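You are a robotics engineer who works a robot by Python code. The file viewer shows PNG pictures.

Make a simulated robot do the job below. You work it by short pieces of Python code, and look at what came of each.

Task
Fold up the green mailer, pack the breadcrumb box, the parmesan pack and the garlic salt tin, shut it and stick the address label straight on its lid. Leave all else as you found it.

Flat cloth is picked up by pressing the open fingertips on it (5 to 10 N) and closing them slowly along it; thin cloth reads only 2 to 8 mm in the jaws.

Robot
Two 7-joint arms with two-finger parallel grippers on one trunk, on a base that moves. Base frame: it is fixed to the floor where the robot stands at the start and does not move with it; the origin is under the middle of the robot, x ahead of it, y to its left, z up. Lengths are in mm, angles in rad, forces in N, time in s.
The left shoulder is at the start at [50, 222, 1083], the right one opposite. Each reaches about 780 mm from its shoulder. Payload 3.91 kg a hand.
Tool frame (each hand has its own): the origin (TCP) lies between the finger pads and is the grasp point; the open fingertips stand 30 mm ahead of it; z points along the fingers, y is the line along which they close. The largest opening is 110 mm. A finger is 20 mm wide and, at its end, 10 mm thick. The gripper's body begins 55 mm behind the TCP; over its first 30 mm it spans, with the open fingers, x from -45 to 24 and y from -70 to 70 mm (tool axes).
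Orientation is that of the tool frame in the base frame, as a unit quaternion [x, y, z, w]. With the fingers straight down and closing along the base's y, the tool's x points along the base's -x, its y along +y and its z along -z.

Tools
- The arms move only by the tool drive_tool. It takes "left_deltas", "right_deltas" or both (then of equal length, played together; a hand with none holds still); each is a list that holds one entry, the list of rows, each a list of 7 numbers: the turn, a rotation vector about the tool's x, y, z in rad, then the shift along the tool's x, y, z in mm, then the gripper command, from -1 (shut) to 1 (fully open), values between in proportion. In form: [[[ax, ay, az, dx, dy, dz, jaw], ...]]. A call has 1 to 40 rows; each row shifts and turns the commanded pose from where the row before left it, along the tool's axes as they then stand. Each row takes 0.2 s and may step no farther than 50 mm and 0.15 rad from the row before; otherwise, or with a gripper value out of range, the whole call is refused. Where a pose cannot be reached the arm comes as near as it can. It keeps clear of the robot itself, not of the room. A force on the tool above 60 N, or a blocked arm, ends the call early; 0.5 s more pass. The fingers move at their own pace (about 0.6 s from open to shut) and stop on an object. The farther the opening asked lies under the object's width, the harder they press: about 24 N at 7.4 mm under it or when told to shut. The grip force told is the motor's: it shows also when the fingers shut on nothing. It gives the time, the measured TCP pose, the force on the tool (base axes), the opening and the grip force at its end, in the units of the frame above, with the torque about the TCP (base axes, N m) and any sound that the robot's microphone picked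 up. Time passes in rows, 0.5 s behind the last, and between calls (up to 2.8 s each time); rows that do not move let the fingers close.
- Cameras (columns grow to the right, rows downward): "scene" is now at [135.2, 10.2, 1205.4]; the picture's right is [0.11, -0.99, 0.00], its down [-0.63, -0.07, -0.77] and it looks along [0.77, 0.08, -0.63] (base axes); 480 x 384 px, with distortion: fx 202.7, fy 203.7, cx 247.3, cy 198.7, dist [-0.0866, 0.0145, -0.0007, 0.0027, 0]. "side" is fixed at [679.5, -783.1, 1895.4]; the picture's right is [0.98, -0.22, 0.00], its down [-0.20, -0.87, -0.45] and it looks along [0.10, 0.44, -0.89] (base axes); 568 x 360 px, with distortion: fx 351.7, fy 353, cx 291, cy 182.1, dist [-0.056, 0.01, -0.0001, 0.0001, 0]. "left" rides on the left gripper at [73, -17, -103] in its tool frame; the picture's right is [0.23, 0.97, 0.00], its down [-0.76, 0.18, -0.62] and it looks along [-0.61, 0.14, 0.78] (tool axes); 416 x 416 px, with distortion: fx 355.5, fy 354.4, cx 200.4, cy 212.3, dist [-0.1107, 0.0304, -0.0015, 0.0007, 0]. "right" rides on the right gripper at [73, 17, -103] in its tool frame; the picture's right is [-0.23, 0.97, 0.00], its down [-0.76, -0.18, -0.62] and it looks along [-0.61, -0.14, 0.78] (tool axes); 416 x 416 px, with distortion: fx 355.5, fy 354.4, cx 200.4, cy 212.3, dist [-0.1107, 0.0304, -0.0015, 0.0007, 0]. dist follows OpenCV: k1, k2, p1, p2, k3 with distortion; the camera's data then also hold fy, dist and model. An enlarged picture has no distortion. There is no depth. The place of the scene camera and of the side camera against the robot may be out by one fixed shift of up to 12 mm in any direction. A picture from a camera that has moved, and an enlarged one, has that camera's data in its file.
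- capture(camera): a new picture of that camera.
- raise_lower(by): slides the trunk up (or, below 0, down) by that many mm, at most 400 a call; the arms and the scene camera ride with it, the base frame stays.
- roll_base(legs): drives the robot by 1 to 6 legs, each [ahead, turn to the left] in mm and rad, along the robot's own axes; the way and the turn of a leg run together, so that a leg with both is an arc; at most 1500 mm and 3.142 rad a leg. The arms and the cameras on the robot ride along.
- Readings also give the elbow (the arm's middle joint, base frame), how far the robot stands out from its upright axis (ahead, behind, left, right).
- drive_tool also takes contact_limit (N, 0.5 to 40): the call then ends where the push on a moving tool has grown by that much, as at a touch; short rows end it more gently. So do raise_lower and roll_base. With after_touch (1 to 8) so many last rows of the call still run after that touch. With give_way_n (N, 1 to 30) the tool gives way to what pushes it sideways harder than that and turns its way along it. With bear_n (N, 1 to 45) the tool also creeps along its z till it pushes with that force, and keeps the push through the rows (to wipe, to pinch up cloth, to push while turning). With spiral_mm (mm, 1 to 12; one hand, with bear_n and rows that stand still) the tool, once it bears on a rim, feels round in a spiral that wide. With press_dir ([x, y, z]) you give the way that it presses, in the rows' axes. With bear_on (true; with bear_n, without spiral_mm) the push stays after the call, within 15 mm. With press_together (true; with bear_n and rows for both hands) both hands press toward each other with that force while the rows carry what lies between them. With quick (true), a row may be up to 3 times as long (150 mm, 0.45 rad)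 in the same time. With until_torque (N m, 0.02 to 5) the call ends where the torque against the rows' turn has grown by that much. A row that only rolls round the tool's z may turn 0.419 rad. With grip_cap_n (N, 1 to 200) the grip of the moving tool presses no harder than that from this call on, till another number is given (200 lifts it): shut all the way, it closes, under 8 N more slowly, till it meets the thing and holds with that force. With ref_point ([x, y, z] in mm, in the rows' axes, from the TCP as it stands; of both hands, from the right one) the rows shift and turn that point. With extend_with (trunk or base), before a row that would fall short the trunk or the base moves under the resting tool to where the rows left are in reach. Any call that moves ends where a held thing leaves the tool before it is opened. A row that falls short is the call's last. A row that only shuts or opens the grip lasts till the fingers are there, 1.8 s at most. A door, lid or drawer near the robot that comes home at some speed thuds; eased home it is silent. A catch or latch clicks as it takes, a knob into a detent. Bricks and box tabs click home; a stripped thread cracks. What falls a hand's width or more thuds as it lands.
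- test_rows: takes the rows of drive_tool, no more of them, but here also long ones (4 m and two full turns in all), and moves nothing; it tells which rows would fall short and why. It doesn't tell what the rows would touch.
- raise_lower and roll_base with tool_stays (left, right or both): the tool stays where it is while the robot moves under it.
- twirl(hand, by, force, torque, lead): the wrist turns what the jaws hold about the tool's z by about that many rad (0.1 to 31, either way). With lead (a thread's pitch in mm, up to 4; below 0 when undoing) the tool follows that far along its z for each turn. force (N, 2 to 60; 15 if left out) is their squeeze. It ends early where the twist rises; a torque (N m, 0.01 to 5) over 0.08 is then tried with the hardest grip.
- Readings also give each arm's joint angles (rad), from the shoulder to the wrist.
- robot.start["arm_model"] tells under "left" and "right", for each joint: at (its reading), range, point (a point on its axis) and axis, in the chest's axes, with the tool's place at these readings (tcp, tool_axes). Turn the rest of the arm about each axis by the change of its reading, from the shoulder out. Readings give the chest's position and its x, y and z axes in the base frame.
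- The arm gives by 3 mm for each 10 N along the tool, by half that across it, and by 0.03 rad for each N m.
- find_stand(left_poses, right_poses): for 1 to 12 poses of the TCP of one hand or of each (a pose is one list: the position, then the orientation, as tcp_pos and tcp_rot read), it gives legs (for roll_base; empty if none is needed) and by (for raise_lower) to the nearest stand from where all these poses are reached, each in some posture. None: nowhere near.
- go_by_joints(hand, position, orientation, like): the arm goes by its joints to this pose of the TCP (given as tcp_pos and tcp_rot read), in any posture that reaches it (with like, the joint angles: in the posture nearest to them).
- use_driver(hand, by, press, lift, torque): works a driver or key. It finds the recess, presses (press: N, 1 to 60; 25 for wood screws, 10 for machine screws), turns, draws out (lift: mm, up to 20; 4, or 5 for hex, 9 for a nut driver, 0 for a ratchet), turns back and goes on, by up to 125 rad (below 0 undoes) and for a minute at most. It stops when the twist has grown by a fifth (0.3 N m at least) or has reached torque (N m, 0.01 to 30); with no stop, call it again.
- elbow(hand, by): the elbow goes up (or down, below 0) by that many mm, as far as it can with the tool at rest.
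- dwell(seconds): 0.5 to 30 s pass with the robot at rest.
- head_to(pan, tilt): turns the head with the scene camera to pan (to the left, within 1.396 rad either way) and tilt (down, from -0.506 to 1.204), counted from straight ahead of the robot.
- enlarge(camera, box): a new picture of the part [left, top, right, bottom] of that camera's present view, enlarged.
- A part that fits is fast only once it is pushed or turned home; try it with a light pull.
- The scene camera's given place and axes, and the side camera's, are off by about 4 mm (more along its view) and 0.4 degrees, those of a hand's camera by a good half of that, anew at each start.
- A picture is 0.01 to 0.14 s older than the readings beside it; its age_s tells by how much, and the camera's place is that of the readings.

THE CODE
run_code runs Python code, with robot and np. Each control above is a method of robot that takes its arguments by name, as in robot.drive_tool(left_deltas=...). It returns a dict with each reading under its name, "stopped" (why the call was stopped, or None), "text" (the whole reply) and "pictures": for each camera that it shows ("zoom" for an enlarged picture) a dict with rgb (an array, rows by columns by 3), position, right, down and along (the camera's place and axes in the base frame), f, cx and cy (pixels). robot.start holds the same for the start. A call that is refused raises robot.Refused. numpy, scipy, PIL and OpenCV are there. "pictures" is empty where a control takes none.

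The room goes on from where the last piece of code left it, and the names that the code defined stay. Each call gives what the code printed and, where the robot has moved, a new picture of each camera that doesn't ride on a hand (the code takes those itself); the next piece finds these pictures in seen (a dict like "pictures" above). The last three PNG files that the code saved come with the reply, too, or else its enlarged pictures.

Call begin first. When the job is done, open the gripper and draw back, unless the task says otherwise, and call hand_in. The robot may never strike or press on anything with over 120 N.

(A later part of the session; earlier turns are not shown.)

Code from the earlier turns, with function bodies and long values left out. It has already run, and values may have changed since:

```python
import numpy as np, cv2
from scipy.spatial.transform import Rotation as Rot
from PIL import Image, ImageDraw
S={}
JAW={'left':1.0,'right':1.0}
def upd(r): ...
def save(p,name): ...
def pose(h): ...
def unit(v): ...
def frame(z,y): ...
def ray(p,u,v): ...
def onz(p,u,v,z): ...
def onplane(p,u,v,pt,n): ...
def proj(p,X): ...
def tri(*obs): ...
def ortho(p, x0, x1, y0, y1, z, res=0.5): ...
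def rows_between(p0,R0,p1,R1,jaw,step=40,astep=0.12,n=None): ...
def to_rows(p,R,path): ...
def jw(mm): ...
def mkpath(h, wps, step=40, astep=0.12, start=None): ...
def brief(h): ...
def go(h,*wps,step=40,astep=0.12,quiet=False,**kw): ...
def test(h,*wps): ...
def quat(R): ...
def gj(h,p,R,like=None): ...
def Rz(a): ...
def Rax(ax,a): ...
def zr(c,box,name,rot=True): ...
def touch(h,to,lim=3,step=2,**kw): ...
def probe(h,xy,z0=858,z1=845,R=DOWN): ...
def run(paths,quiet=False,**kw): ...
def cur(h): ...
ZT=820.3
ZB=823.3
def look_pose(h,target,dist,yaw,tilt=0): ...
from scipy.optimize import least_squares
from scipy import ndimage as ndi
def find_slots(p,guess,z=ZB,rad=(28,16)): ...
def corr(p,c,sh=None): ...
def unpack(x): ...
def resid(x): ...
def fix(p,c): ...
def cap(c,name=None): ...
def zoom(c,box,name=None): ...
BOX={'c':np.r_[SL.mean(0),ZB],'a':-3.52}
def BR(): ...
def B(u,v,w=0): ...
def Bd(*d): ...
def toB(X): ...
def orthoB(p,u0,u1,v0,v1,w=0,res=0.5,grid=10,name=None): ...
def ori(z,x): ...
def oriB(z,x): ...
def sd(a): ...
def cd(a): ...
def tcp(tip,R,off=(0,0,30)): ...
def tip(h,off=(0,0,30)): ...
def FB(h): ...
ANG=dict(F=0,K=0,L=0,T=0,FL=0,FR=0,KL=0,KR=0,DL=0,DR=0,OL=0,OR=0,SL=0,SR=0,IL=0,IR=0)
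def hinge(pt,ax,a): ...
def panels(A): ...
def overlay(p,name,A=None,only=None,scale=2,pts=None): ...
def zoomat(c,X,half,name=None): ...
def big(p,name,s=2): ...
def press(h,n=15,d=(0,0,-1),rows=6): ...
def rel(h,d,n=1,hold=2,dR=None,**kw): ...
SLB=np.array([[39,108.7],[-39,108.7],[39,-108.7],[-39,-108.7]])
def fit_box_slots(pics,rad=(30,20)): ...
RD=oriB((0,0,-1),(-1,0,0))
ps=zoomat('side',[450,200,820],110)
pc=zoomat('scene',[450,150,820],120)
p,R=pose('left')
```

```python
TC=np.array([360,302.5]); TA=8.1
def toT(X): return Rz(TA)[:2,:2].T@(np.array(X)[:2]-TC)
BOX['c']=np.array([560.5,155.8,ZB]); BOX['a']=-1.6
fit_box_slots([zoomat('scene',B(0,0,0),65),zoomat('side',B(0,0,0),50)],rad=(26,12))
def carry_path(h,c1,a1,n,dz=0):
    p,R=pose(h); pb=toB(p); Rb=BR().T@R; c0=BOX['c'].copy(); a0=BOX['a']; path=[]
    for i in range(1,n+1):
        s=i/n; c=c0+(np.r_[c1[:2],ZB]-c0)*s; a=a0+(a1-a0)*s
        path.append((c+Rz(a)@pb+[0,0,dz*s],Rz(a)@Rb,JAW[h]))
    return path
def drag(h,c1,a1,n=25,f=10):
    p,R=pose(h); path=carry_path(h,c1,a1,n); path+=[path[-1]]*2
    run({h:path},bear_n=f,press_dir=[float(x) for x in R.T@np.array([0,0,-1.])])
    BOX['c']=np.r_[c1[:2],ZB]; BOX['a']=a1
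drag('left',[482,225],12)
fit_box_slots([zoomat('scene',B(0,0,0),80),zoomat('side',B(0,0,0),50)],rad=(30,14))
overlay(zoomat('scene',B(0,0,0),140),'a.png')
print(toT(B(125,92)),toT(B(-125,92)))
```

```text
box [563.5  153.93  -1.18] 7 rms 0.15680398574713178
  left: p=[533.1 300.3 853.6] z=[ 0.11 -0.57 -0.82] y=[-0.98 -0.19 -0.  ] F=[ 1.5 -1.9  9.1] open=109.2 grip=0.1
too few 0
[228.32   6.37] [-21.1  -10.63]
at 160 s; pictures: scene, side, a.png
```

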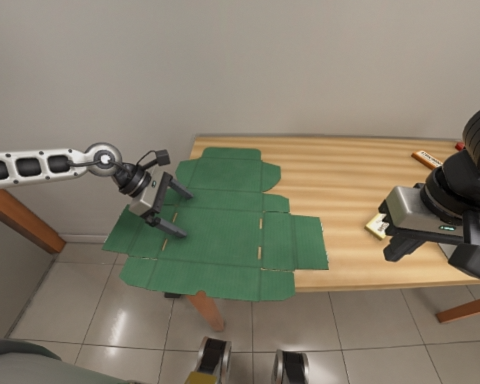

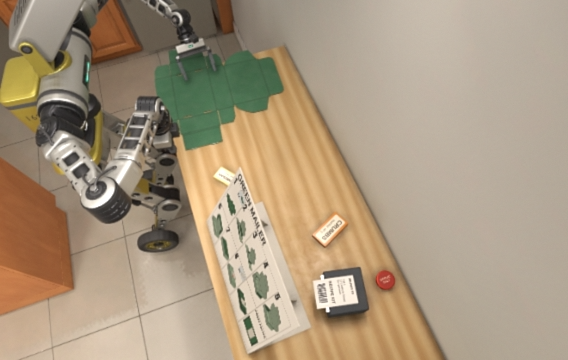

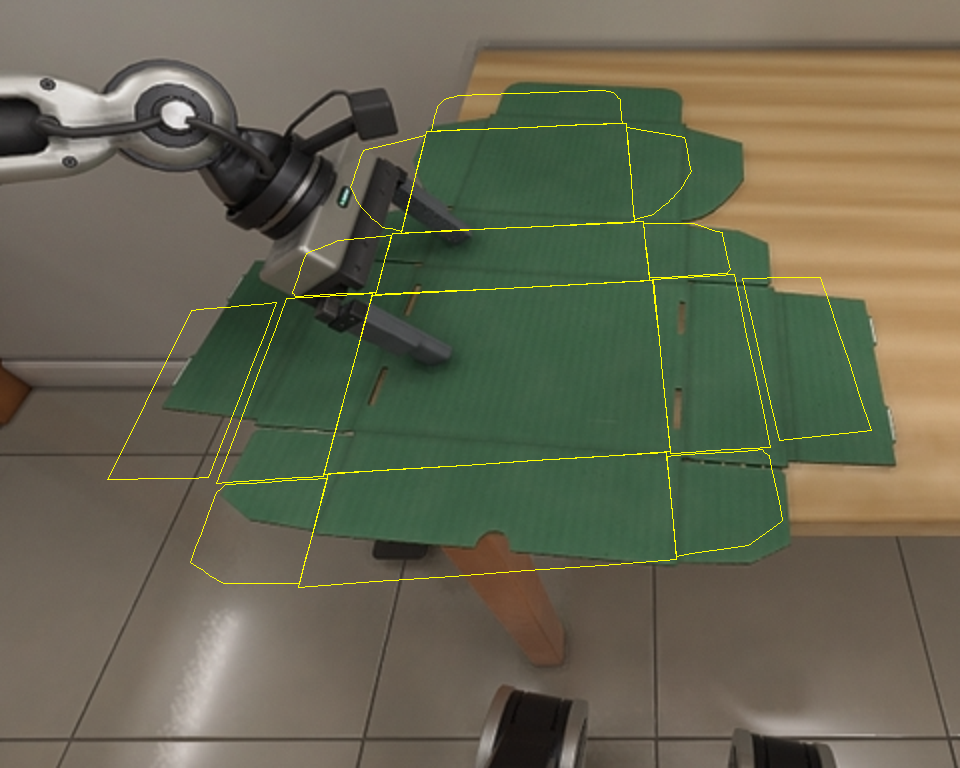

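```python
def find_slots_global(p,z=ZB,u=110,v=170):
    res=0.4; c=BOX['c']
    im=ortho(p,c[0]-u,c[0]+u,c[1]-v,c[1]+v,z,res).astype(float)
    g=im[...,1]-im[...,0]; m=g<np.percentile(g,70)*0.45
    lab,n=ndi.label(m); out=[]
    for i,sl in enumerate(ndi.find_objects(lab),1):
        rr,cc=np.nonzero(lab[sl]==i)
        if not 500<len(rr)<1500: continue
        P=np.c_[rr+sl[0].start,cc+sl[1].start]*res; ev=np.sqrt(np.linalg.eigvalsh(np.cov(P.T))*12)
        if 27<ev[1]<35 and 3<ev[0]<7.5: out.append([c[0]+u-P[:,0].mean(),c[1]+v-P[:,1].mean()])
    return out
def fit_box(pics=None):
    if pics is None: pics=[zoomat('scene',B(0,0,0),90),zoomat('side',B(0,0,0),60)]
    b=np.array(sum([find_slots_global(p) for p in pics],[]))
    if len(b)<2: print('too few',b); return
    g=np.array([B(u,v)[:2] for u,v in SLB]); k=np.argmin(((b[:,None]-g[None])**2).sum(2),1); a=SLB[k]
    if len(set(k))<2: print('too few',b); return
    f=lambda x:(a@Rz(x[2])[:2,:2].T+x[:2]-b).ravel()
    s=least_squares(f,[*BOX['c'][:2],BOX['a']],loss='soft_l1'); BOX['c']=np.r_[s.x[:2],ZB]; BOX['a']=s.x[2]
    print('box',s.x,k,'rms',round(float(np.sqrt(np.mean(s.fun**2))),2)); return s.x
BOX['c']=np.array([495,205,ZB]);BOX['a']=3
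fit_box()
p,R=pose('left'); go('left',(p+[0,0,40],R),([430,470,1000],R,-1))
RD=oriB((0,0,-1),(-1,0,0))
go('right',(tcp(B(40,0,80),RD),RD,1),(tcp(B(40,0,8),RD),))
touch('right',tcp(B(40,0,-6),RD),4,1.5); press('right',12); print(S['right_wrist_torque'])
fit_box()
drag('right',[482,225],12,n=15,f=12)
fit_box()
overlay(zoomat('scene',B(0,0,0),140),'a.png')
print(toT(B(125,92)),toT(B(-125,92)))
```

```text
box [497.31 206.95   3.57] [2 0 3 1 2 0 3] rms 0.29
  left: p=[428.5 471.8 997.2] z=[ 0.12 -0.56 -0.82] y=[-0.98 -0.19 -0.01] F=[-0.6 -0.6  0.2] open=0.0 grip=18.9
     err [-1.5  1.8 -2.8] 0.012
  right: p=[534.7 209.7 862.1] z=[ 0. -0. -1.] y=[-0.07  1.   -0.  ] F=[1.  0.1 0.5] open=109.5 grip=0.0
     err [-2.54  0.26  0.8 ] 0.008
  >> stopped in row 8 (right hand): the force on the tool changed by as much as was asked; the commanded pose now lies on the row's line, as far along as the tool got
  right: p=[537.2 208.7 852.8] z=[ 0. -0. -1.] y=[-0.07  1.   -0.  ] F=[ 0.  -0.5  0.9] open=109.5 grip=0.0
     err [-0.04 -0.74  5.5 ] 0.003
  right: p=[537.2 208.8 852.6] z=[ 0.  0. -1.] y=[-0.07  1.   -0.  ] F=[-0.8 -2.4 10. ] open=109.5 grip=0.0
[0.02, 0.05, 0.01]
box [497.2  207.03   3.53] [2 0 3 1 2 3] rms 0.09
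  right: p=[523.3 231.7 853. ] z=[ 0.01  0.   -1.  ] y=[-0.21  0.98  0.  ] F=[ 4.4 -3.1 10.8] open=109.5 grip=0.1
box [489.98 215.88   5.4 ] [2 3 1 2 3 3] rms 25.76
[245.68 -18.07] [-4.05 -6.29]
at 171 s; pictures: scene, side, a.png
```

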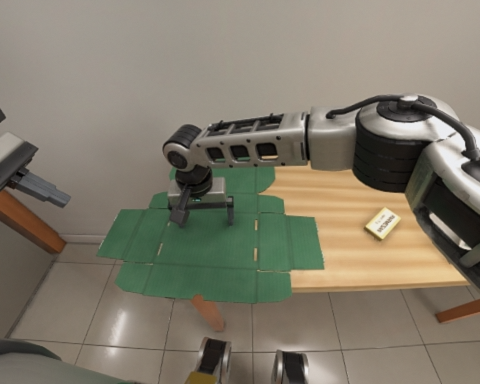

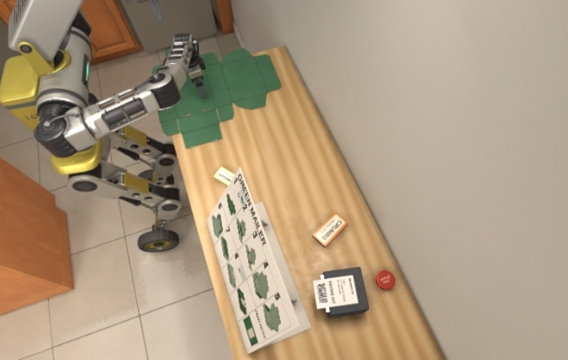

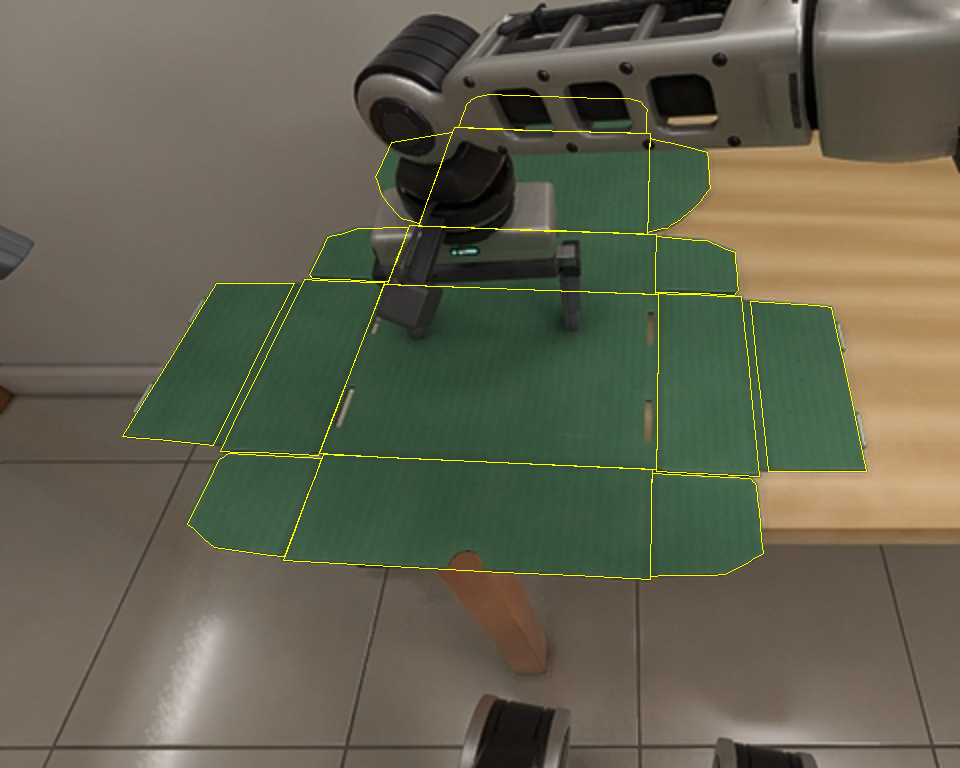

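```python
def fit_box(pics=None,tol=35):
    if pics is None: pics=[zoomat('scene',B(0,0,0),90),zoomat('side',B(0,0,0),60)]
    b=np.array(sum([find_slots_global(p) for p in pics],[]))
    if len(b)<2: print('too few',b); return
    g=np.array([B(u,v)[:2] for u,v in SLB]); D=np.sqrt(((b[:,None]-g[None])**2).sum(2)); k=np.argmin(D,1); ok=D.min(1)<tol
    b=b[ok];k=k[ok];a=SLB[k]
    if len(set(k))<2: print('too few',b); return
    f=lambda x:(a@Rz(x[2])[:2,:2].T+x[:2]-b).ravel()
    s=least_squares(f,[*BOX['c'][:2],BOX['a']],loss='soft_l1'); BOX['c']=np.r_[s.x[:2],ZB]; BOX['a']=s.x[2]
    print('box',s.x,k,'rms',round(float(np.sqrt(np.mean(s.fun**2))),2)); return s.x
p,R=pose('right'); go('right',(p+[0,0,40],R),quiet=True)
R90=oriB((0,0,-1),(0,-1,0))
go('right',(tcp(B(0,-275,50),R90),R90,1))
fit_box()
R90=oriB((0,0,-1),(0,-1,0))
go('right',(tcp(B(0,-272,5),R90),R90,1),quiet=True)
touch('right',tcp(B(0,-272,-7),R90),3,1,quiet=True)
p,R=pose('right')
run({'right':rows_between(p,R,p+Bd(0,6.5,0),R,1,n=5)},bear_n=2); print(tip('right'))
drag('right',[486,227],12,n=16,f=2); print(tip('right'))
fit_box()
overlay(zoomat('scene',B(0,0,0),140),'a.png')
print(toT(B(125,92)),toT(B(-125,92)))
```

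```text
right: p=[515.3 -57.9 904.3] z=[-0.01 -0.   -1.  ] y=[-1.   -0.09  0.01] F=[ 0.  -0.4 -0.4] open=109.6 grip=0.1
box [489.53 216.25   5.5 ] [2 0 3 1 0 1] rms 0.23
  >> stopped in row 11 (right hand): the force on the tool changed by as much as was asked; the commanded pose now lies on the row's line, as far along as the tool got
  right: p=[514.8 -49.  849.5] z=[ 0.   -0.01 -1.  ] y=[-1.   -0.09  0.  ] F=[ 0.3 -0.4  0.7] open=109.6 grip=0.0
[  -0.27 -266.62   -3.8 ]
  right: p=[541.1 -34.2 850.6] z=[ 0. -0. -1.] y=[-0.98 -0.21  0.  ] F=[-1.  -0.3  3.1] open=109.7 grip=0.2
[  -0.41 -266.95   -2.7 ]
box [493.56 232.63   8.67] [2 0 3 1 0 1] rms 0.23
[246.47   5.23] [-3.52  2.76]
at 185 s; pictures: scene, side, a.png
```

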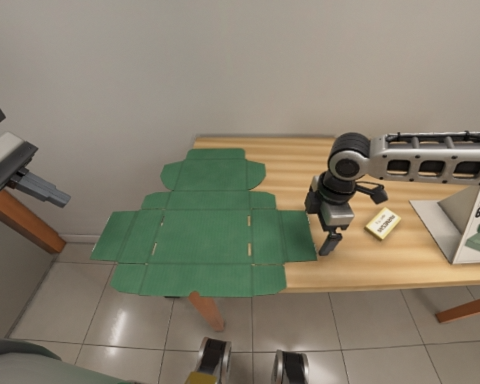

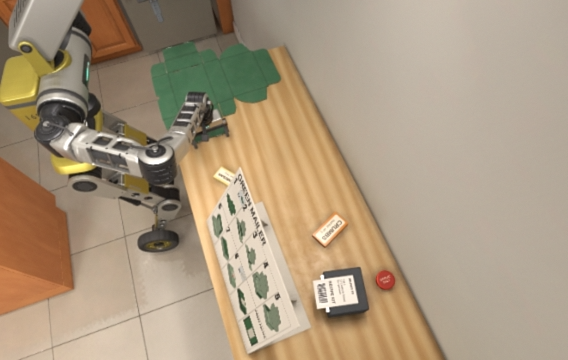

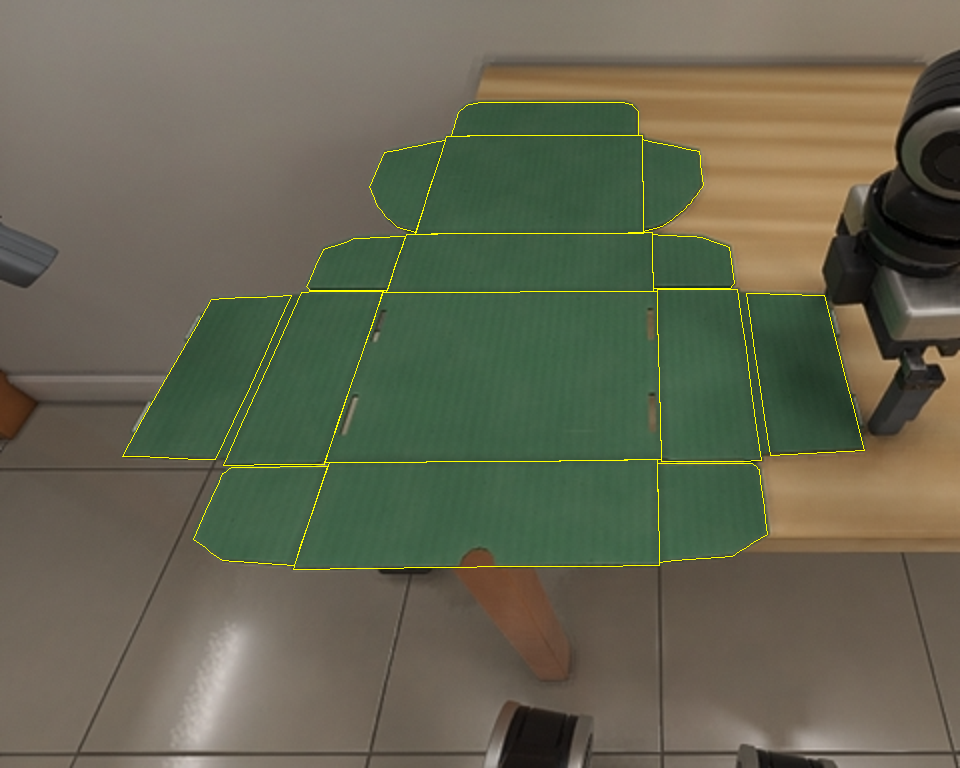

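```python
p,R=pose('right'); go('right',(p+Bd(0,-8,0),R),(p+Bd(0,-8,130),R),quiet=True)
upd(robot.raise_lower(by=-60))
az=np.array([cd(45),sd(45),0]); RHR=oriB(az*sd(42)+np.array([0,0,-cd(42)]),az)
def Kpose(th,r=57,n=-11.5,v=97):
    thr=min(th,92)
    rad=np.array([cd(thr),0,sd(thr)]); nor=np.array([-sd(thr),0,cd(thr)])
    k=15*min(th,90)/90
    z=unit(np.array([0,-1.,0])+np.tan(np.radians(12))*nor-np.tan(np.radians(k))*rad)
    R=oriB(z,rad)
    t=B(73.7+r*cd(th)-n*sd(th),v,-1.5+r*sd(th)+n*cd(th))
    return tcp(t,R),R
pHR=tcp(B(-10,10,0),RHR,(-10,0,30))
test('right',(pHR+[0,0,90],RHR),(pHR,))
p0,R0=Kpose(0,n=-22,v=190)
test('left',([480,500,900],oriB((0,-1,-0.5),(1,0,0))),(p0,R0),Kpose(0,n=-22),*[Kpose(t) for t in (0,30,60,90,115)])
print(S['left_joint angles'],S['right_joint angles'])
```

```text
7 rows: every row is in reach
15 rows: left hand would fall short: row 6 (row 6: joint 6 at its end (1 is at the shoulder); short by 22.0 mm and 0.105 rad; another posture of the arm reaches the last pose; with extend_with the robot looks for a place from which the rows are in reach)
[1.679, 1.857, -1.59, 1.977, -0.986, 1.461, -1.264] [1.827, 0.637, -1.763, 1.881, 1.756, -1.473, -0.567]
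at 187 s; pictures: scene, side
```

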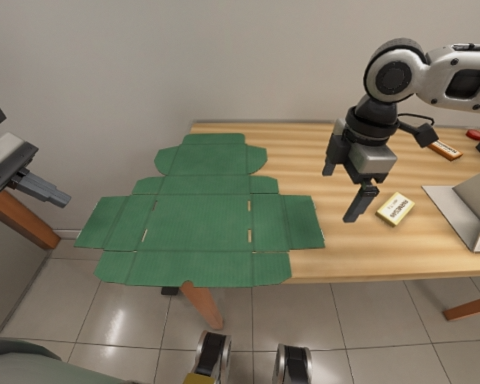

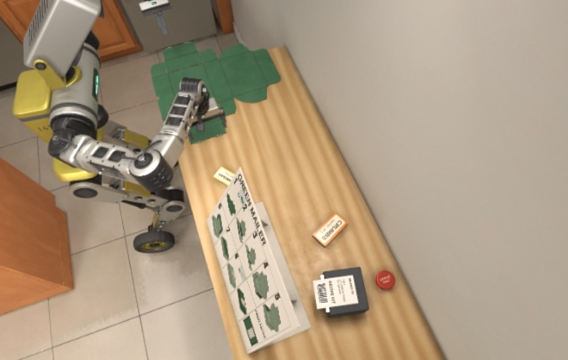

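```python
lib4=r'''
AM=robot.start['arm_model']
def _rot(a,t):
    K=np.array([[0,-a[2],a[1]],[a[2],0,-a[0]],[-a[1],a[0],0]]); return np.eye(3)+np.sin(t)*K+(1-np.cos(t))*K@K
def fk(h,q,chest=None):
    m=AM[h]; cp,cR=chest if chest is not None else (np.array(S['chest position']),np.array(S['chest axes']).T)
    R=cR.copy(); t=cp.copy(); pts=[];axs=[]
    for i in range(7):
        a=unit(m['axis'][i]); pt=np.array(m['point'][i]); pts.append(R@pt+t); axs.append(R@a)
        Ri=_rot(a,q[i]-m['at'][i]); t=t+R@(pt-Ri@pt); R=R@Ri
    return R@np.array(m['tcp'])+t, R@np.array(m['tool_axes']).T, np.array(pts), np.array(axs)
def ik(h,p,R,q0=None,chest=None,it=80,margin=0.03):
    rg=np.array(AM[h]['range']); lo=rg[:,0]+margin; hi=rg[:,1]-margin
    q=np.clip(np.array(S[h+'_joint angles'] if q0 is None else q0,float),lo,hi)
    for k in range(it):
        P,Q,pts,axs=fk(h,q,chest); e=np.r_[(p-P)/300,Rot.from_matrix(R@Q.T).as_rotvec()]
        if np.linalg.norm(e)<1e-3: break
        J=np.r_[np.cross(axs,P-pts).T/300,axs.T]; free=np.ones(7,bool)
        for _ in range(3):
            Jf=J*free; dq=Jf.T@np.linalg.solve(Jf@Jf.T+2e-3*np.eye(6),e)
            bad=((q<=lo+1e-6)&(dq<0))|((q>=hi-1e-6)&(dq>0))
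            if not bad.any(): break
            free&=~bad
        q=np.clip(q+dq*min(1,0.3/max(1e-9,np.abs(dq).max())),lo,hi)
    return q,np.linalg.norm(e[:3])*300,np.linalg.norm(e[3:])
def chk(h,poses,q0=None,chest=None,verbose=True):
    q=q0; ok=True
    for w in poses:
        q,ep,er=ik(h,w[0],w[1],q,chest); _,_,pts,_=fk(h,q,chest)
        if ep>1.5 or er>0.01: ok=False
        if verbose: print(q,'err %.1f %.3f'%(ep,er),'elbow',pts[3].round(),'wrist',pts[5].round())
    return ok,q
def postures(h,p,R,n=30,chest=None,seed=0):
    rg=np.array(AM[h]['range']); rs=np.random.RandomState(seed); out=[]
    for i in range(n):
        q,ep,er=ik(h,p,R,rs.uniform(rg[:,0],rg[:,1]),chest,150,0.08)
        if ep<1 and er<0.01 and all(np.abs(q-o).max()>0.5 for o in out): out.append(q)
    for q in out: print(q,'elbow',fk(h,q,chest)[2][3].round())
    return out
'''
open('lib4.py','w').write(lib4); exec(lib4)
for h in('left','right'): print(fk(h,S[h+'_joint angles'])[0]-pose(h)[0])
Ra=oriB((0.45,-1,-0.1),(1,0,0))
path=[(tcp(B(120,200,120),Ra),Ra),(tcp(B(140,200,-40),Ra),Ra),Kpose(0,n=-35,v=120),Kpose(0,n=-22)]+[Kpose(t) for t in (0,30,60,90,115)]
chk('left',path); test('left',*path)
```

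```text
[-0.29  0.32 -0.44]
[-0.77  1.1  -0.67]
[ 1.49  1.59 -1.86  1.55  0.12  1.04 -0.42] err 0.1 0.000 elbow [ 195.  601. 1067.] wrist [463. 632. 963.]
[ 1.17  1.19 -2.09  1.08  0.57  1.28 -0.9 ] err 0.0 0.000 elbow [ 297.  572. 1015.] wrist [483. 635. 803.]
[ 0.94  0.66 -2.02  0.33  0.65  1.94 -0.7 ] err 0.2 0.000 elbow [378. 469. 922.] wrist [572. 584. 741.]
[ 1.05  0.76 -2.05  0.64  0.61  1.78 -0.77] err 0.0 0.000 elbow [376. 494. 952.] wrist [576. 561. 754.]
[ 1.09  0.8  -2.06  0.71  0.6   1.75 -0.77] err 0.0 0.000 elbow [374. 503. 963.] wrist [576. 561. 765.]
[ 1.17  0.77 -2.03  0.64  0.43  1.85 -1.19] err 0.0 0.000 elbow [388. 497. 978.] wrist [613. 566. 810.]
[ 1.37  0.92 -2.04  0.92  0.18  1.7  -1.64] err 0.0 0.000 elbow [ 371.  529. 1026.] wrist [615. 564. 875.]
[ 1.55  1.17 -2.03  1.32 -0.08  1.39 -2.01] err 0.0 0.000 elbow [ 317.  569. 1062.] wrist [576. 554. 935.]
[ 1.57  1.26 -2.04  1.46 -0.12  1.33 -2.03] err 0.0 0.000 elbow [ 292.  580. 1064.] wrist [549. 550. 936.]
18 rows: every row is in reach
at 187 s; pictures: scene, side
```

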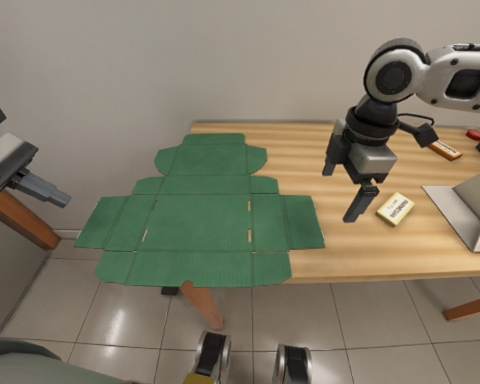

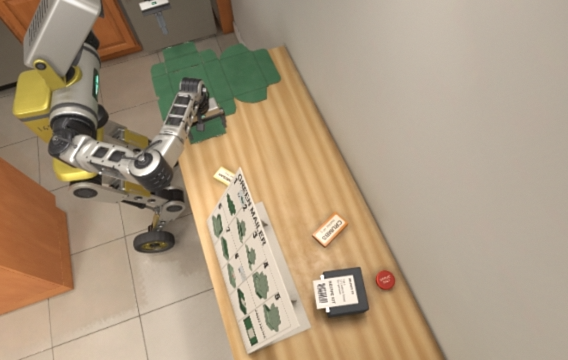

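```python
p=cap('scene'); print('knee front',onz(p,213,333,460),onz(p,200,340,460),onz(p,226,340,460),'leg at 460',onz(p,205,305,460))
cp=np.array(S['chest position']); cR=np.array(S['chest axes']).T; print(cp)
for dz in (0,-50,-100):
    ok,q=chk('left',path[:5],chest=(cp+[0,0,dz],cR),verbose=False)
    pts=fk('left',q,(cp+[0,0,dz],cR))[2]; print(dz,ok,q,toB(pts[3]),toB(pts[5]))
    print('  right',chk('right',[(pHR,RHR)],chest=(cp+[0,0,dz],cR)))
```

```text
knee front [330.04 209.79 460.  ] [305.15 244.29 460.  ] [317.91 166.74 460.  ] leg at 460 [405.38 254.99 460.  ]
[ 131.2   81.  1073.6]
0 True [ 1.09  0.8  -2.06  0.71  0.6   1.75 -0.77] [-77.67 285.26 139.24] [130.8  312.19 -58.75]
[ 1.77 -0.02 -2.    1.97  0.75 -0.85 -1.64] err 0.1 0.001 elbow [ 473. -118. 1124.] wrist [399. 128. 994.]
  right (True, array([ 1.77, -0.02, -2.  ,  1.97,  0.75, -0.85, -1.64]))
-50 True [ 1.22  0.95 -2.02  0.97  0.52  1.62 -0.73] [-90.1  318.37 127.15] [130.7  312.14 -58.85]
[ 1.84  0.03 -1.88  2.01  0.92 -0.89 -1.75] err 0.1 0.001 elbow [ 469. -132. 1098.] wrist [399. 128. 993.]
  right (True, array([ 1.84,  0.03, -1.88,  2.01,  0.92, -0.89, -1.75]))
-100 True [ 1.32  1.07 -1.97  1.14  0.45  1.53 -0.64] [-106.45  340.99  103.39] [130.7  312.17 -58.83]
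[ 1.91  0.07 -1.75  2.01  1.09 -0.94 -1.87] err 0.0 0.000 elbow [ 463. -143. 1068.] wrist [399. 128. 993.]
  right (True, array([ 1.91,  0.07, -1.75,  2.01,  1.09, -0.94, -1.87]))
at 187 s; pictures: none, as the robot has not moved
```

```python
upd(robot.raise_lower(by=-50))
go('right',(pHR+[0,0,90],RHR,1),(pHR+[0,0,8],))
touch('right',pHR+[0,0,-6],4,1.5,quiet=True); press('right',25); print(S['right_wrist_torque'])
go('left',(tcp(B(130,215,120),Ra),Ra,-1),step=30,astep=0.1)
go('left',(tcp(B(152,215,60),Ra),Ra,-1),step=20)
print(S['left_joint angles'],toB(S['left_elbow']))
overlay(zoomat('scene',B(50,100,0),150),'a.png')
```

```text
right: p=[476.1 230.3 858.1] z=[ 0.39  0.54 -0.75] y=[ 0.81 -0.59  0.01] F=[-1.3  0.2 -0.1] open=109.6 grip=0.2
     err [ 1.42 -0.52 -2.19] 0.01
  >> stopped in row 7 (right hand): the force on the tool changed by as much as was asked; the commanded pose now lies on the row's line, as far along as the tool got
  right: p=[472.1 230.4 851. ] z=[ 0.4   0.55 -0.73] y=[ 0.81 -0.59  0.  ] F=[-0.5 -5.6 25.7] open=109.4 grip=0.0
[0.31, 0.04, 0.0]
  left: p=[573.2 489.3 945.5] z=[ 0.54 -0.84 -0.09] y=[ 0.02 -0.1   1.  ] F=[ 0.2 -0.5  0.4] open=0.0 grip=18.9
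  left: p=[595.9 493.6 885.3] z=[ 0.54 -0.84 -0.09] y=[ 0.01 -0.1   0.99] F=[ 0.3  0.4 -0.1] open=0.0 grip=18.8
[1.375, 1.468, -1.77, 1.335, 0.155, 1.14, -0.424] [-202.47  402.88  184.5 ]
at 203 s; pictures: scene, side, a.png
```

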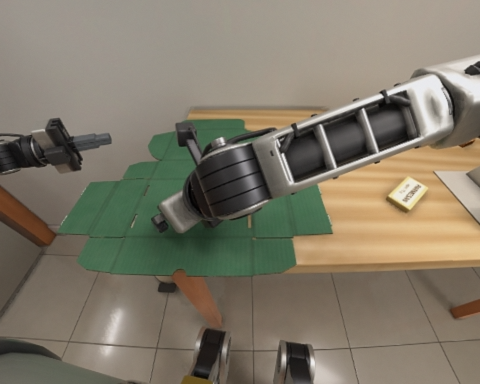

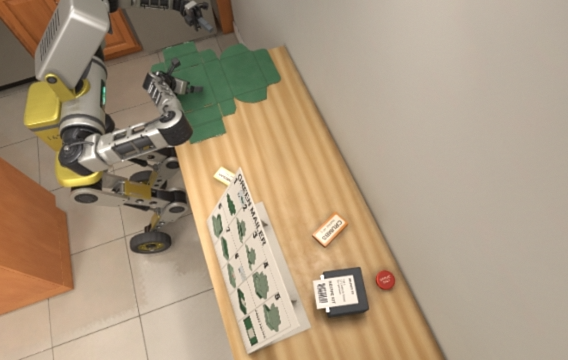

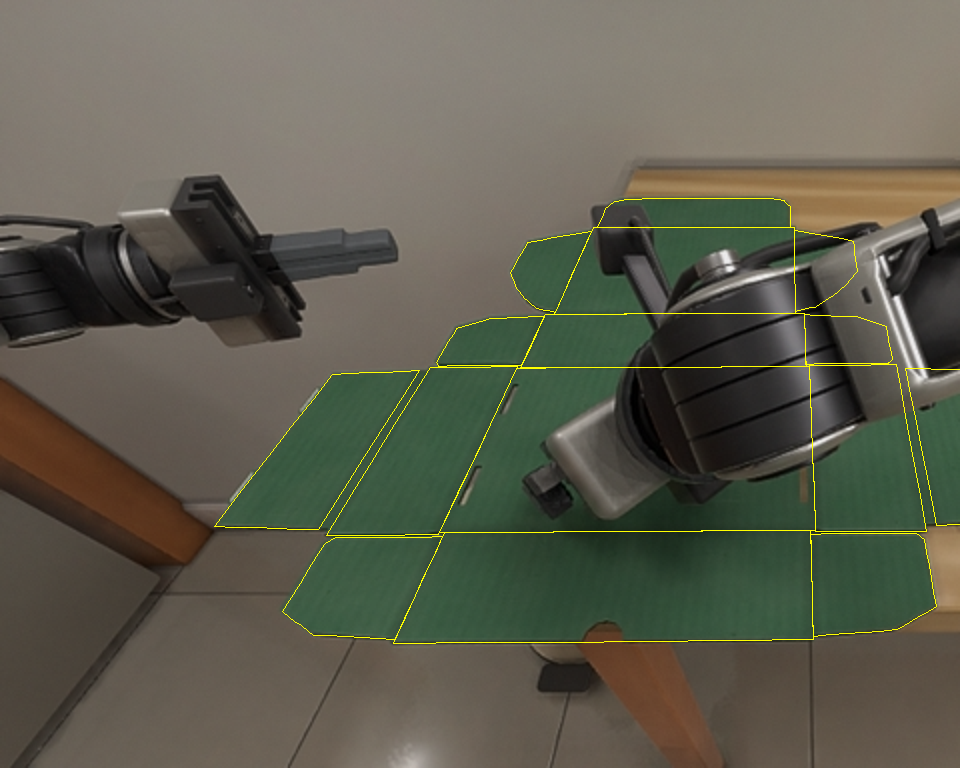

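```python
go('left',(tcp(B(152,215,-40),Ra),Ra,-1),Kpose(0,n=-35,v=120),Kpose(0,n=-22),step=12,astep=0.06,contact_limit=5)
print(tip('left'),S['left_joint angles'],toB(S['left_elbow']))
overlay(zoomat('scene',B(50,100,0),150),'a.png'); big(cap('left'),'b.png')
```

```text
left: p=[603.  378.9 794.1] z=[ 0.15 -0.97  0.21] y=[-0.03  0.21  0.98] F=[ 0.1  0.2 -0.4] open=0.0 grip=18.8
[130.34  98.78 -22.93] [1.131, 0.948, -1.888, 0.932, 0.449, 1.623, -0.698] [-94.71 317.47 112.2 ]
at 212 s; pictures: scene, side, a.png, b.png
```

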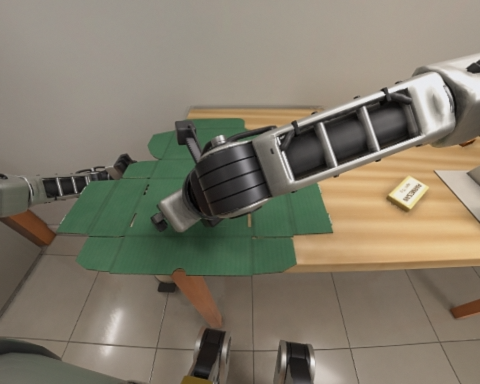

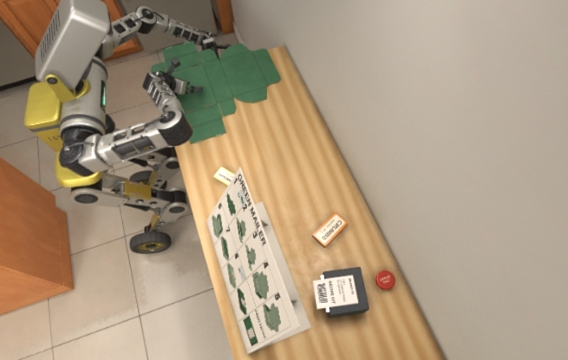

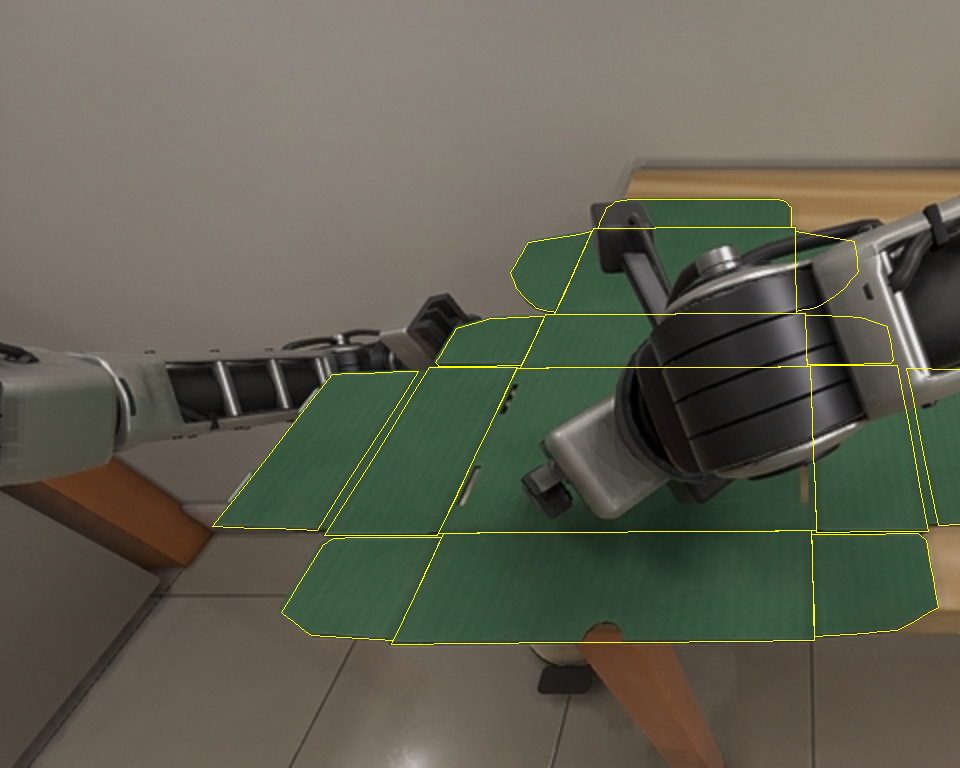

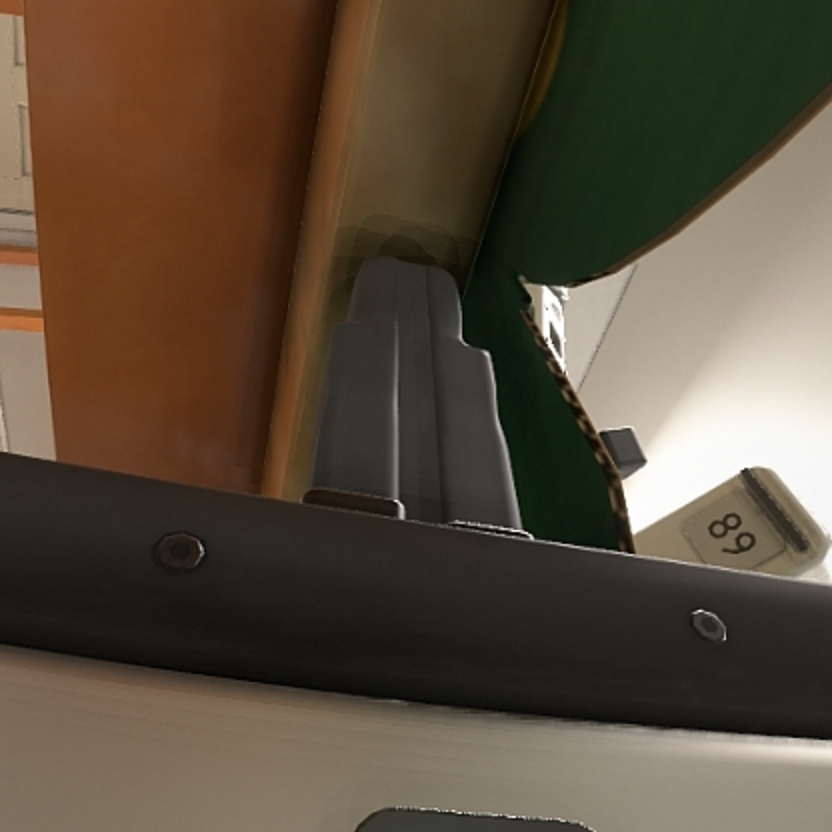

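```python
for th in (0,8,16,30,45):
    go('left',Kpose(th,v=95),(None,None,None,2),step=4,astep=0.04,quiet=True); print(th,tip('left'),FB('left'),FB('right'))
    if np.linalg.norm(FB('left'))>12: break
ANG['K']=th
overlay(zoomat('scene',B(50,50,50),150),'a.png'); overlay(zoomat('side',B(80,0,50),85),'b.png')
```

```text
0 [132.64  94.58 -12.64] [-0.24 -0.27 -0.4 ] [-1.81 -3.26 24.9 ]
8 [131.33  94.2   -6.37] [ 2.02  1.31 -2.  ] [-1.4  -3.23 24.3 ]
16 [132.14  94.9    3.48] [-1.66 -1.57 -5.5 ] [-0.82 -4.02 24.6 ]
30 [129.05  94.9   16.52] [-1.64  1.16 -7.  ] [-0.83 -2.81 24.2 ]
45 [122.2   94.9   30.23] [ 1.72  0.65 -5.4 ] [-2.97 -2.89 25.4 ]
at 220 s; pictures: scene, side, a.png, b.png
```

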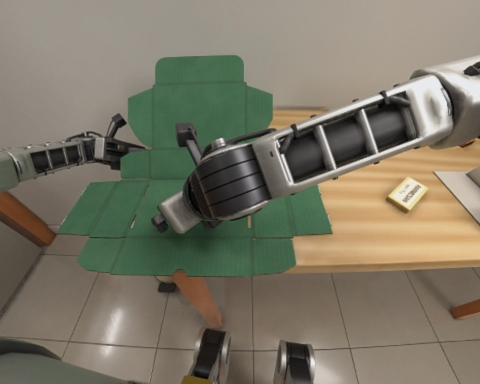

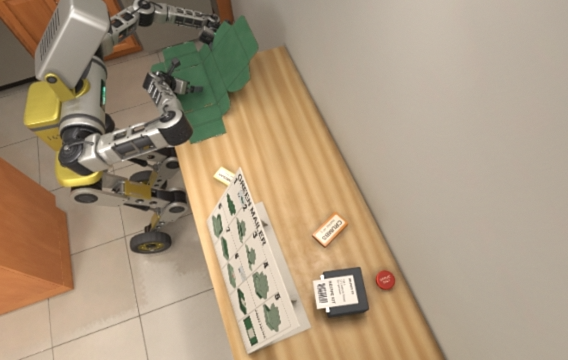

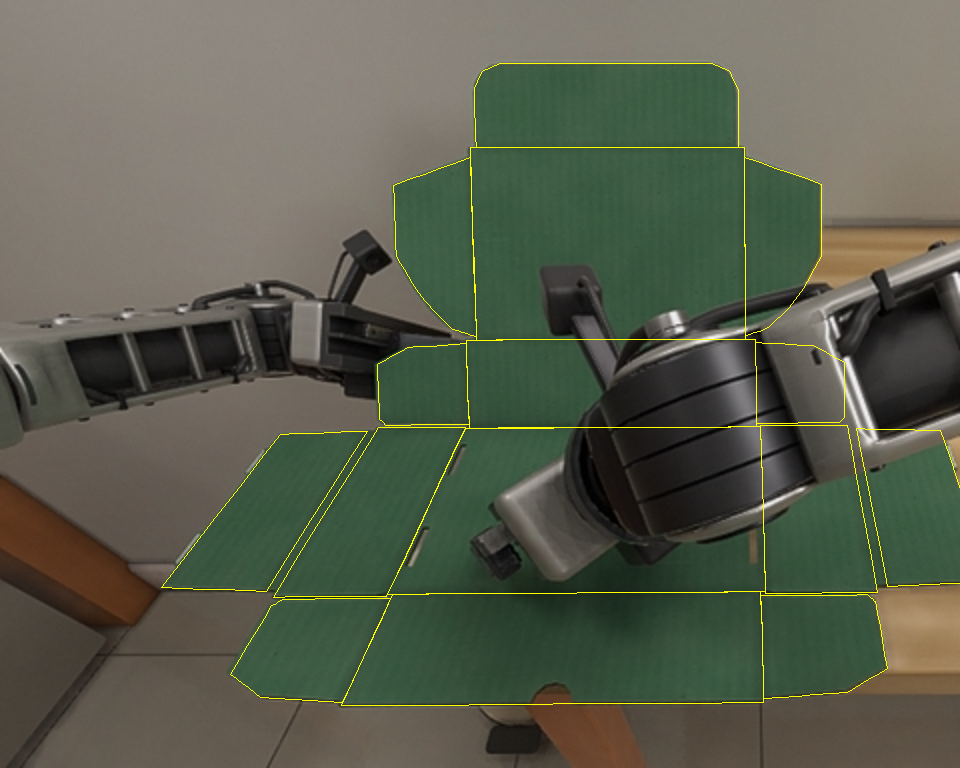

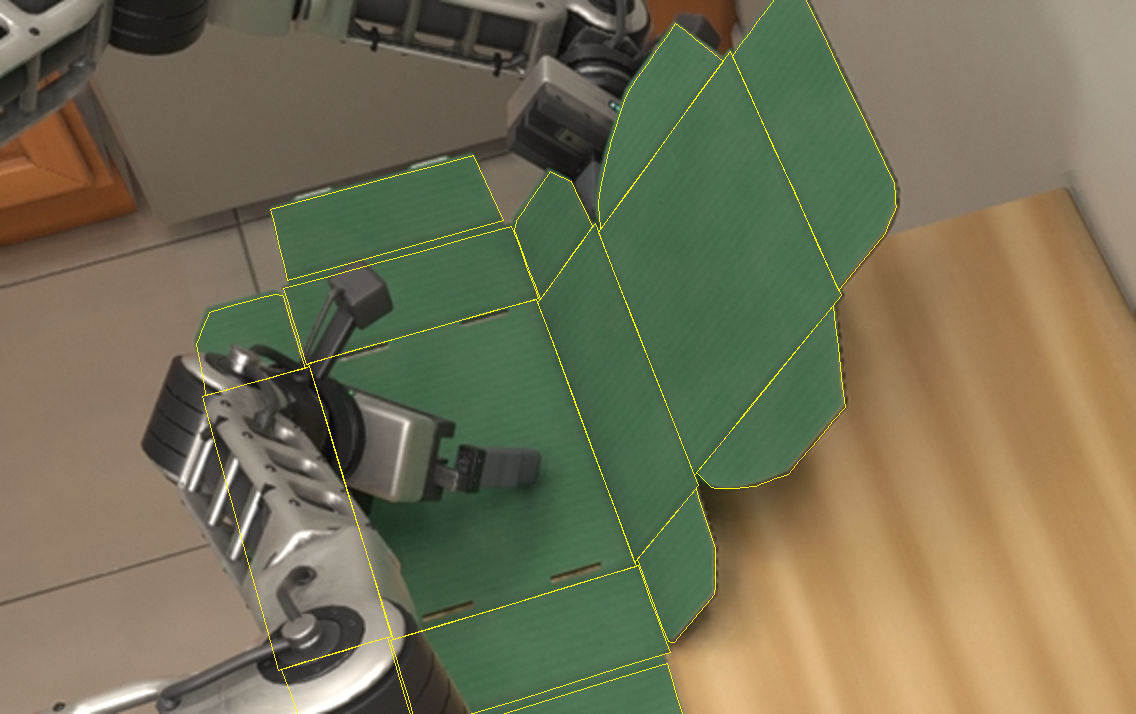

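```python
for th in (60,75,88,95):
    go('left',Kpose(th,v=95),(None,None,None,2),step=4,astep=0.04,quiet=True); print(th,tip('left'),FB('left'),FB('right'))
    if np.linalg.norm(FB('left'))>12: break
ANG['K']=th
overlay(zoomat('side',B(40,0,100),85),'a.png')
for th in (85,75,65,55):
    go('left',Kpose(th,v=95),(None,None,None,2),step=4,astep=0.04,quiet=True); print(th,tip('left'),FB('left'),FB('right'))
ANG['K']=70
pz=zoomat('side',B(80,0,100),85); overlay(pz,'b.png')
```

```text
60 [111.87  95.34  42.44] [ 1.63  0.76 -6.2 ] [-0.57 -3.76 26.4 ]
75 [100.7   95.27  51.79] [ 2.07  0.29 -4.1 ] [-1.91 -3.25 24.5 ]
88 [87.47 95.83 57.19] [2.97 1.57 0.3 ] [-0.97 -2.38 24.1 ]
95 [78.59 95.05 56.66] [3.46 2.1  1.2 ] [-1.47 -3.01 25.2 ]
85 [90.95 94.3  52.49] [ 2.73 -0.01  2.3 ] [-0.64 -3.54 24.8 ]
75 [98.41 95.68 49.89] [1.14 0.84 0.2 ] [-2.68 -2.32 24.5 ]
65 [108.32  95.05  44.6 ] [ 1.12  0.74 -0.3 ] [-3.19 -1.03 24.4 ]
55 [114.26  93.1   40.63] [-0.6  0.7  0.4] [-2.67 -1.62 24.7 ]
at 232 s; pictures: scene, side, a.png, b.png
```

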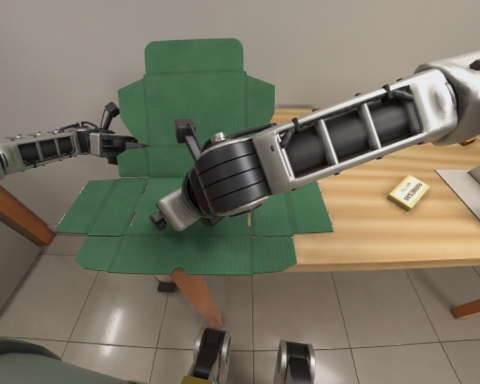

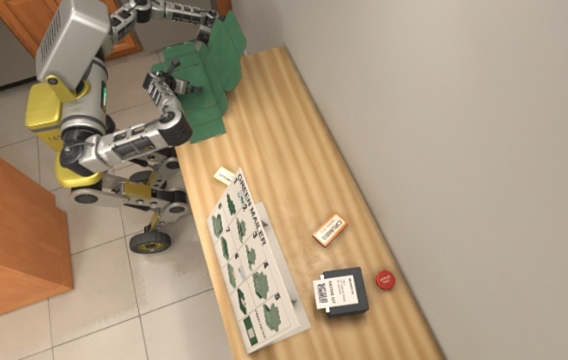

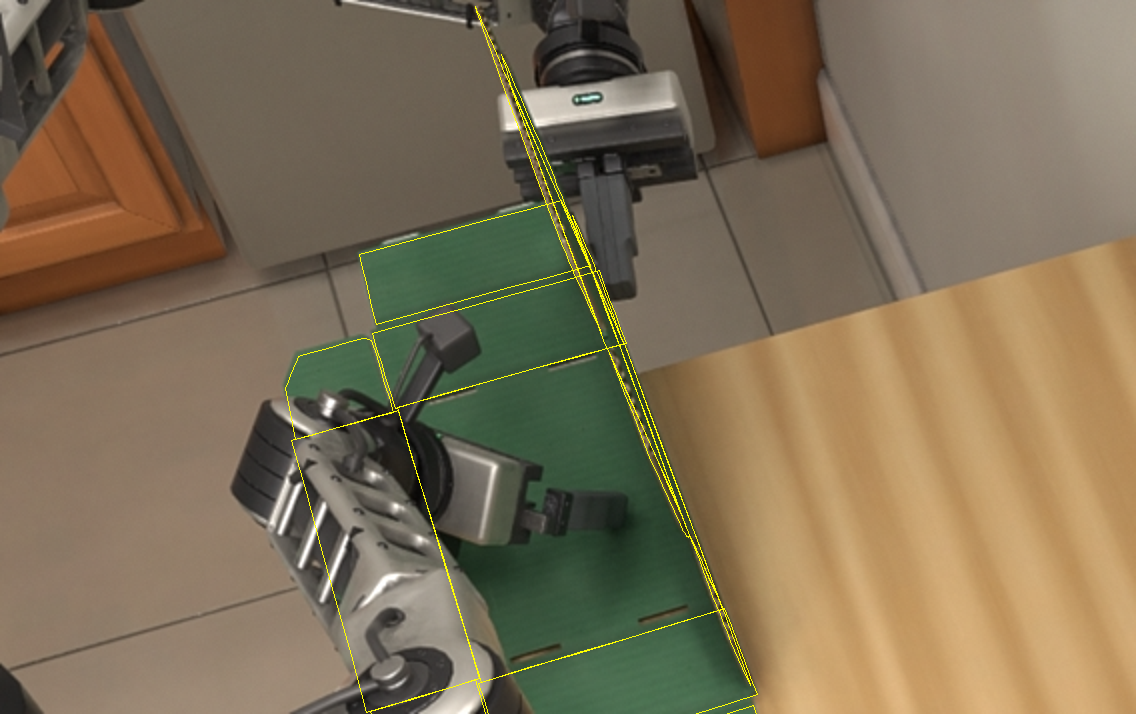

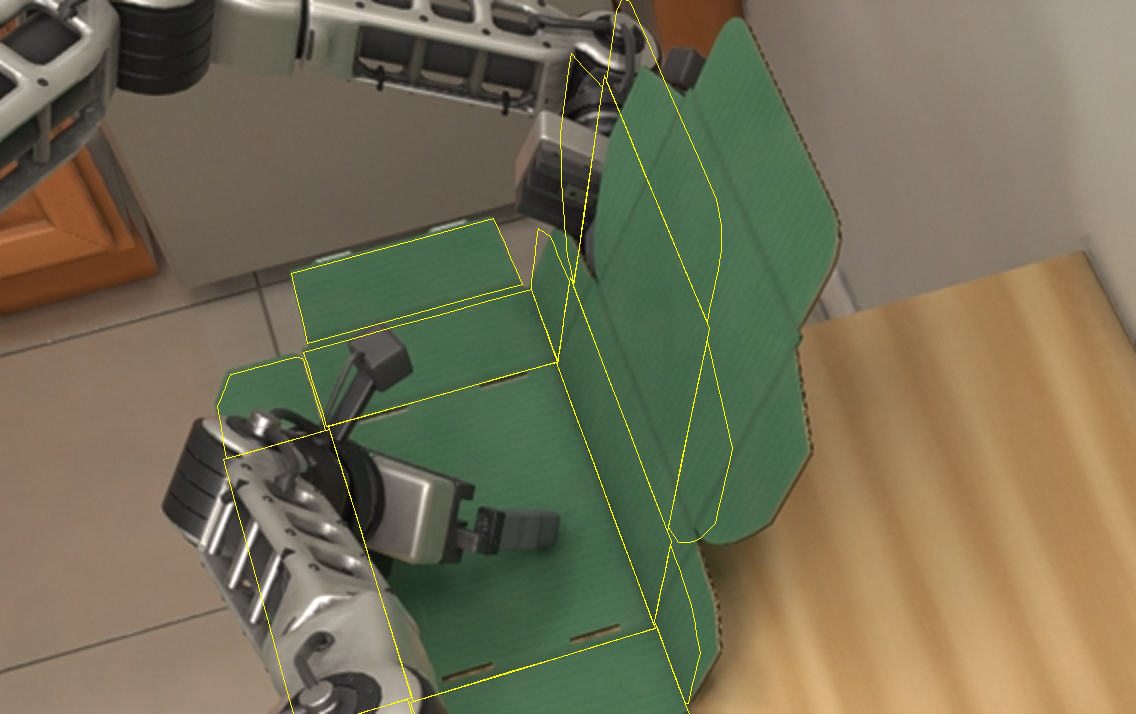

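```python
lib5=r'''
FREE={'F':[(1,2)],'K':[],'L':[]}
def edge_pts(A,names,step=4):
    P=panels(A); out=[];tan=[]
    for n in names:
        q=P[n]; idx=range(len(q)-1)
        if n in('F','K','L'): idx=[1]
        if n in('OL','OR'): idx=[0,2]
        for i in idx:
            a,b=q[i],q[i+1]; m=max(2,int(np.linalg.norm(b-a)/step))
            s=(np.arange(m)+0.5)/m; out.append(a+(b-a)*s[:,None]); tan.append(np.tile(unit(b-a),(m,1)))
    return np.concatenate(out),np.concatenate(tan)
def prep(p,sig=1.2):
    if '_g' not in p:
        im=p['rgb'].astype(float); s=im.sum(2)+30
        g=np.clip(((im[...,1]-im[...,0])/s+0.0)*8,-0.1,1); L=np.log(s)
        p['_g']=[(ndi.gaussian_filter(c,sig,order=(0,1)),ndi.gaussian_filter(c,sig,order=(1,0))) for c in (g,L)]
        p['_m']=ndi.maximum_filter(ndi.gaussian_filter(g,1),7)>0.35
    return p['_g']
def score(pics,A,names):
    X,T=edge_pts(A,names); X=BOX['c']+X@BR().T; T=T@BR().T; tot=0
    for p in pics:
        G=prep(p); uv=proj(p,X); t=proj(p,X+T)-uv; t/=np.linalg.norm(t,axis=1)[:,None]+1e-9
        co=[uv[:,1],uv[:,0]]; m=ndi.map_coordinates(p['_m'].astype(float),co,order=0,cval=0); e=0
        for wgt,(gx,gy) in zip((1,0.7),G):
            e=e+wgt*np.abs(-t[:,1]*ndi.map_coordinates(gx,co,order=1)+t[:,0]*ndi.map_coordinates(gy,co,order=1))
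        tot+=np.mean(np.sqrt(np.minimum(e,0.15))*m)
    return tot
def scan(pics,key,lo,hi,names=None,st=0.5):
    names=names or [key]; vals=np.arange(lo,hi+1e-6,st); sc=np.array([score(pics,{**ANG,key:v},names) for v in vals])
    sc=ndi.gaussian_filter1d(sc,1.5,mode='nearest'); i=np.argmax(sc); ANG[key]=float(vals[i]); 
    far=np.abs(vals-vals[i])>6
    print(key,'=',vals[i],'score %.3f'%sc[i],('next %.3f at %.1f'%(sc[far].max(),vals[far][np.argmax(sc[far])])) if far.any() else '')
def look(c=(0,0,50),hs=140,hd=80):
    return [zoomat('scene',B(*c),hs),zoomat('side',B(*c),hd)]
def show(pics,only=None):
    for p,n in zip(pics,('a.png','b.png','c.png')): overlay(p,n,only=only)
'''
open('lib5.py','w').write(lib5); exec(lib5)
go('left',Kpose(45,v=95),Kpose(35,v=95),step=6,astep=0.06,quiet=True)
az=np.array([cd(60),sd(60),0]); RHR=oriB(az*sd(52)+np.array([0,0,-cd(52)]),az)
pHR=tcp(B(-50,-10,0),RHR,(-10,0,30))
p,R=pose('right')
go('right',(p+[0,0,25],R),(pHR+[0,0,25],RHR),(pHR+[0,0,8],),step=20)
touch('right',pHR+[0,0,-6],4,1.5,quiet=True); press('right',25); print(S['right_wrist_torque'],tip('right',(-10,0,30)))
pics=look((60,0,80)); scan(pics,'K',30,80,['T','DL','DR','KR']); show(pics)
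```

```text
right: p=[439.  200.1 849. ] z=[ 0.28  0.73 -0.63] y=[ 0.93 -0.36 -0.  ] F=[-0.6 -0.4  9.9] open=109.7 grip=0.0
     err [-0.28  1.18 -8.65] 0.012
  >> stopped in row 3 (right hand): the force on the tool changed by as much as was asked; the commanded pose now lies on the row's line, as far along as the tool got
  right: p=[439.3 200.  849. ] z=[ 0.29  0.74 -0.61] y=[ 0.93 -0.36  0.  ] F=[-0.2  0.7 23.8] open=109.7 grip=0.0
[0.46, -0.08, 0.02] [-49.68  -8.69  -0.46]
K = 56.0 score 0.657 next 0.262 at 49.5
at 239 s; pictures: scene, side, a.png, b.png
```

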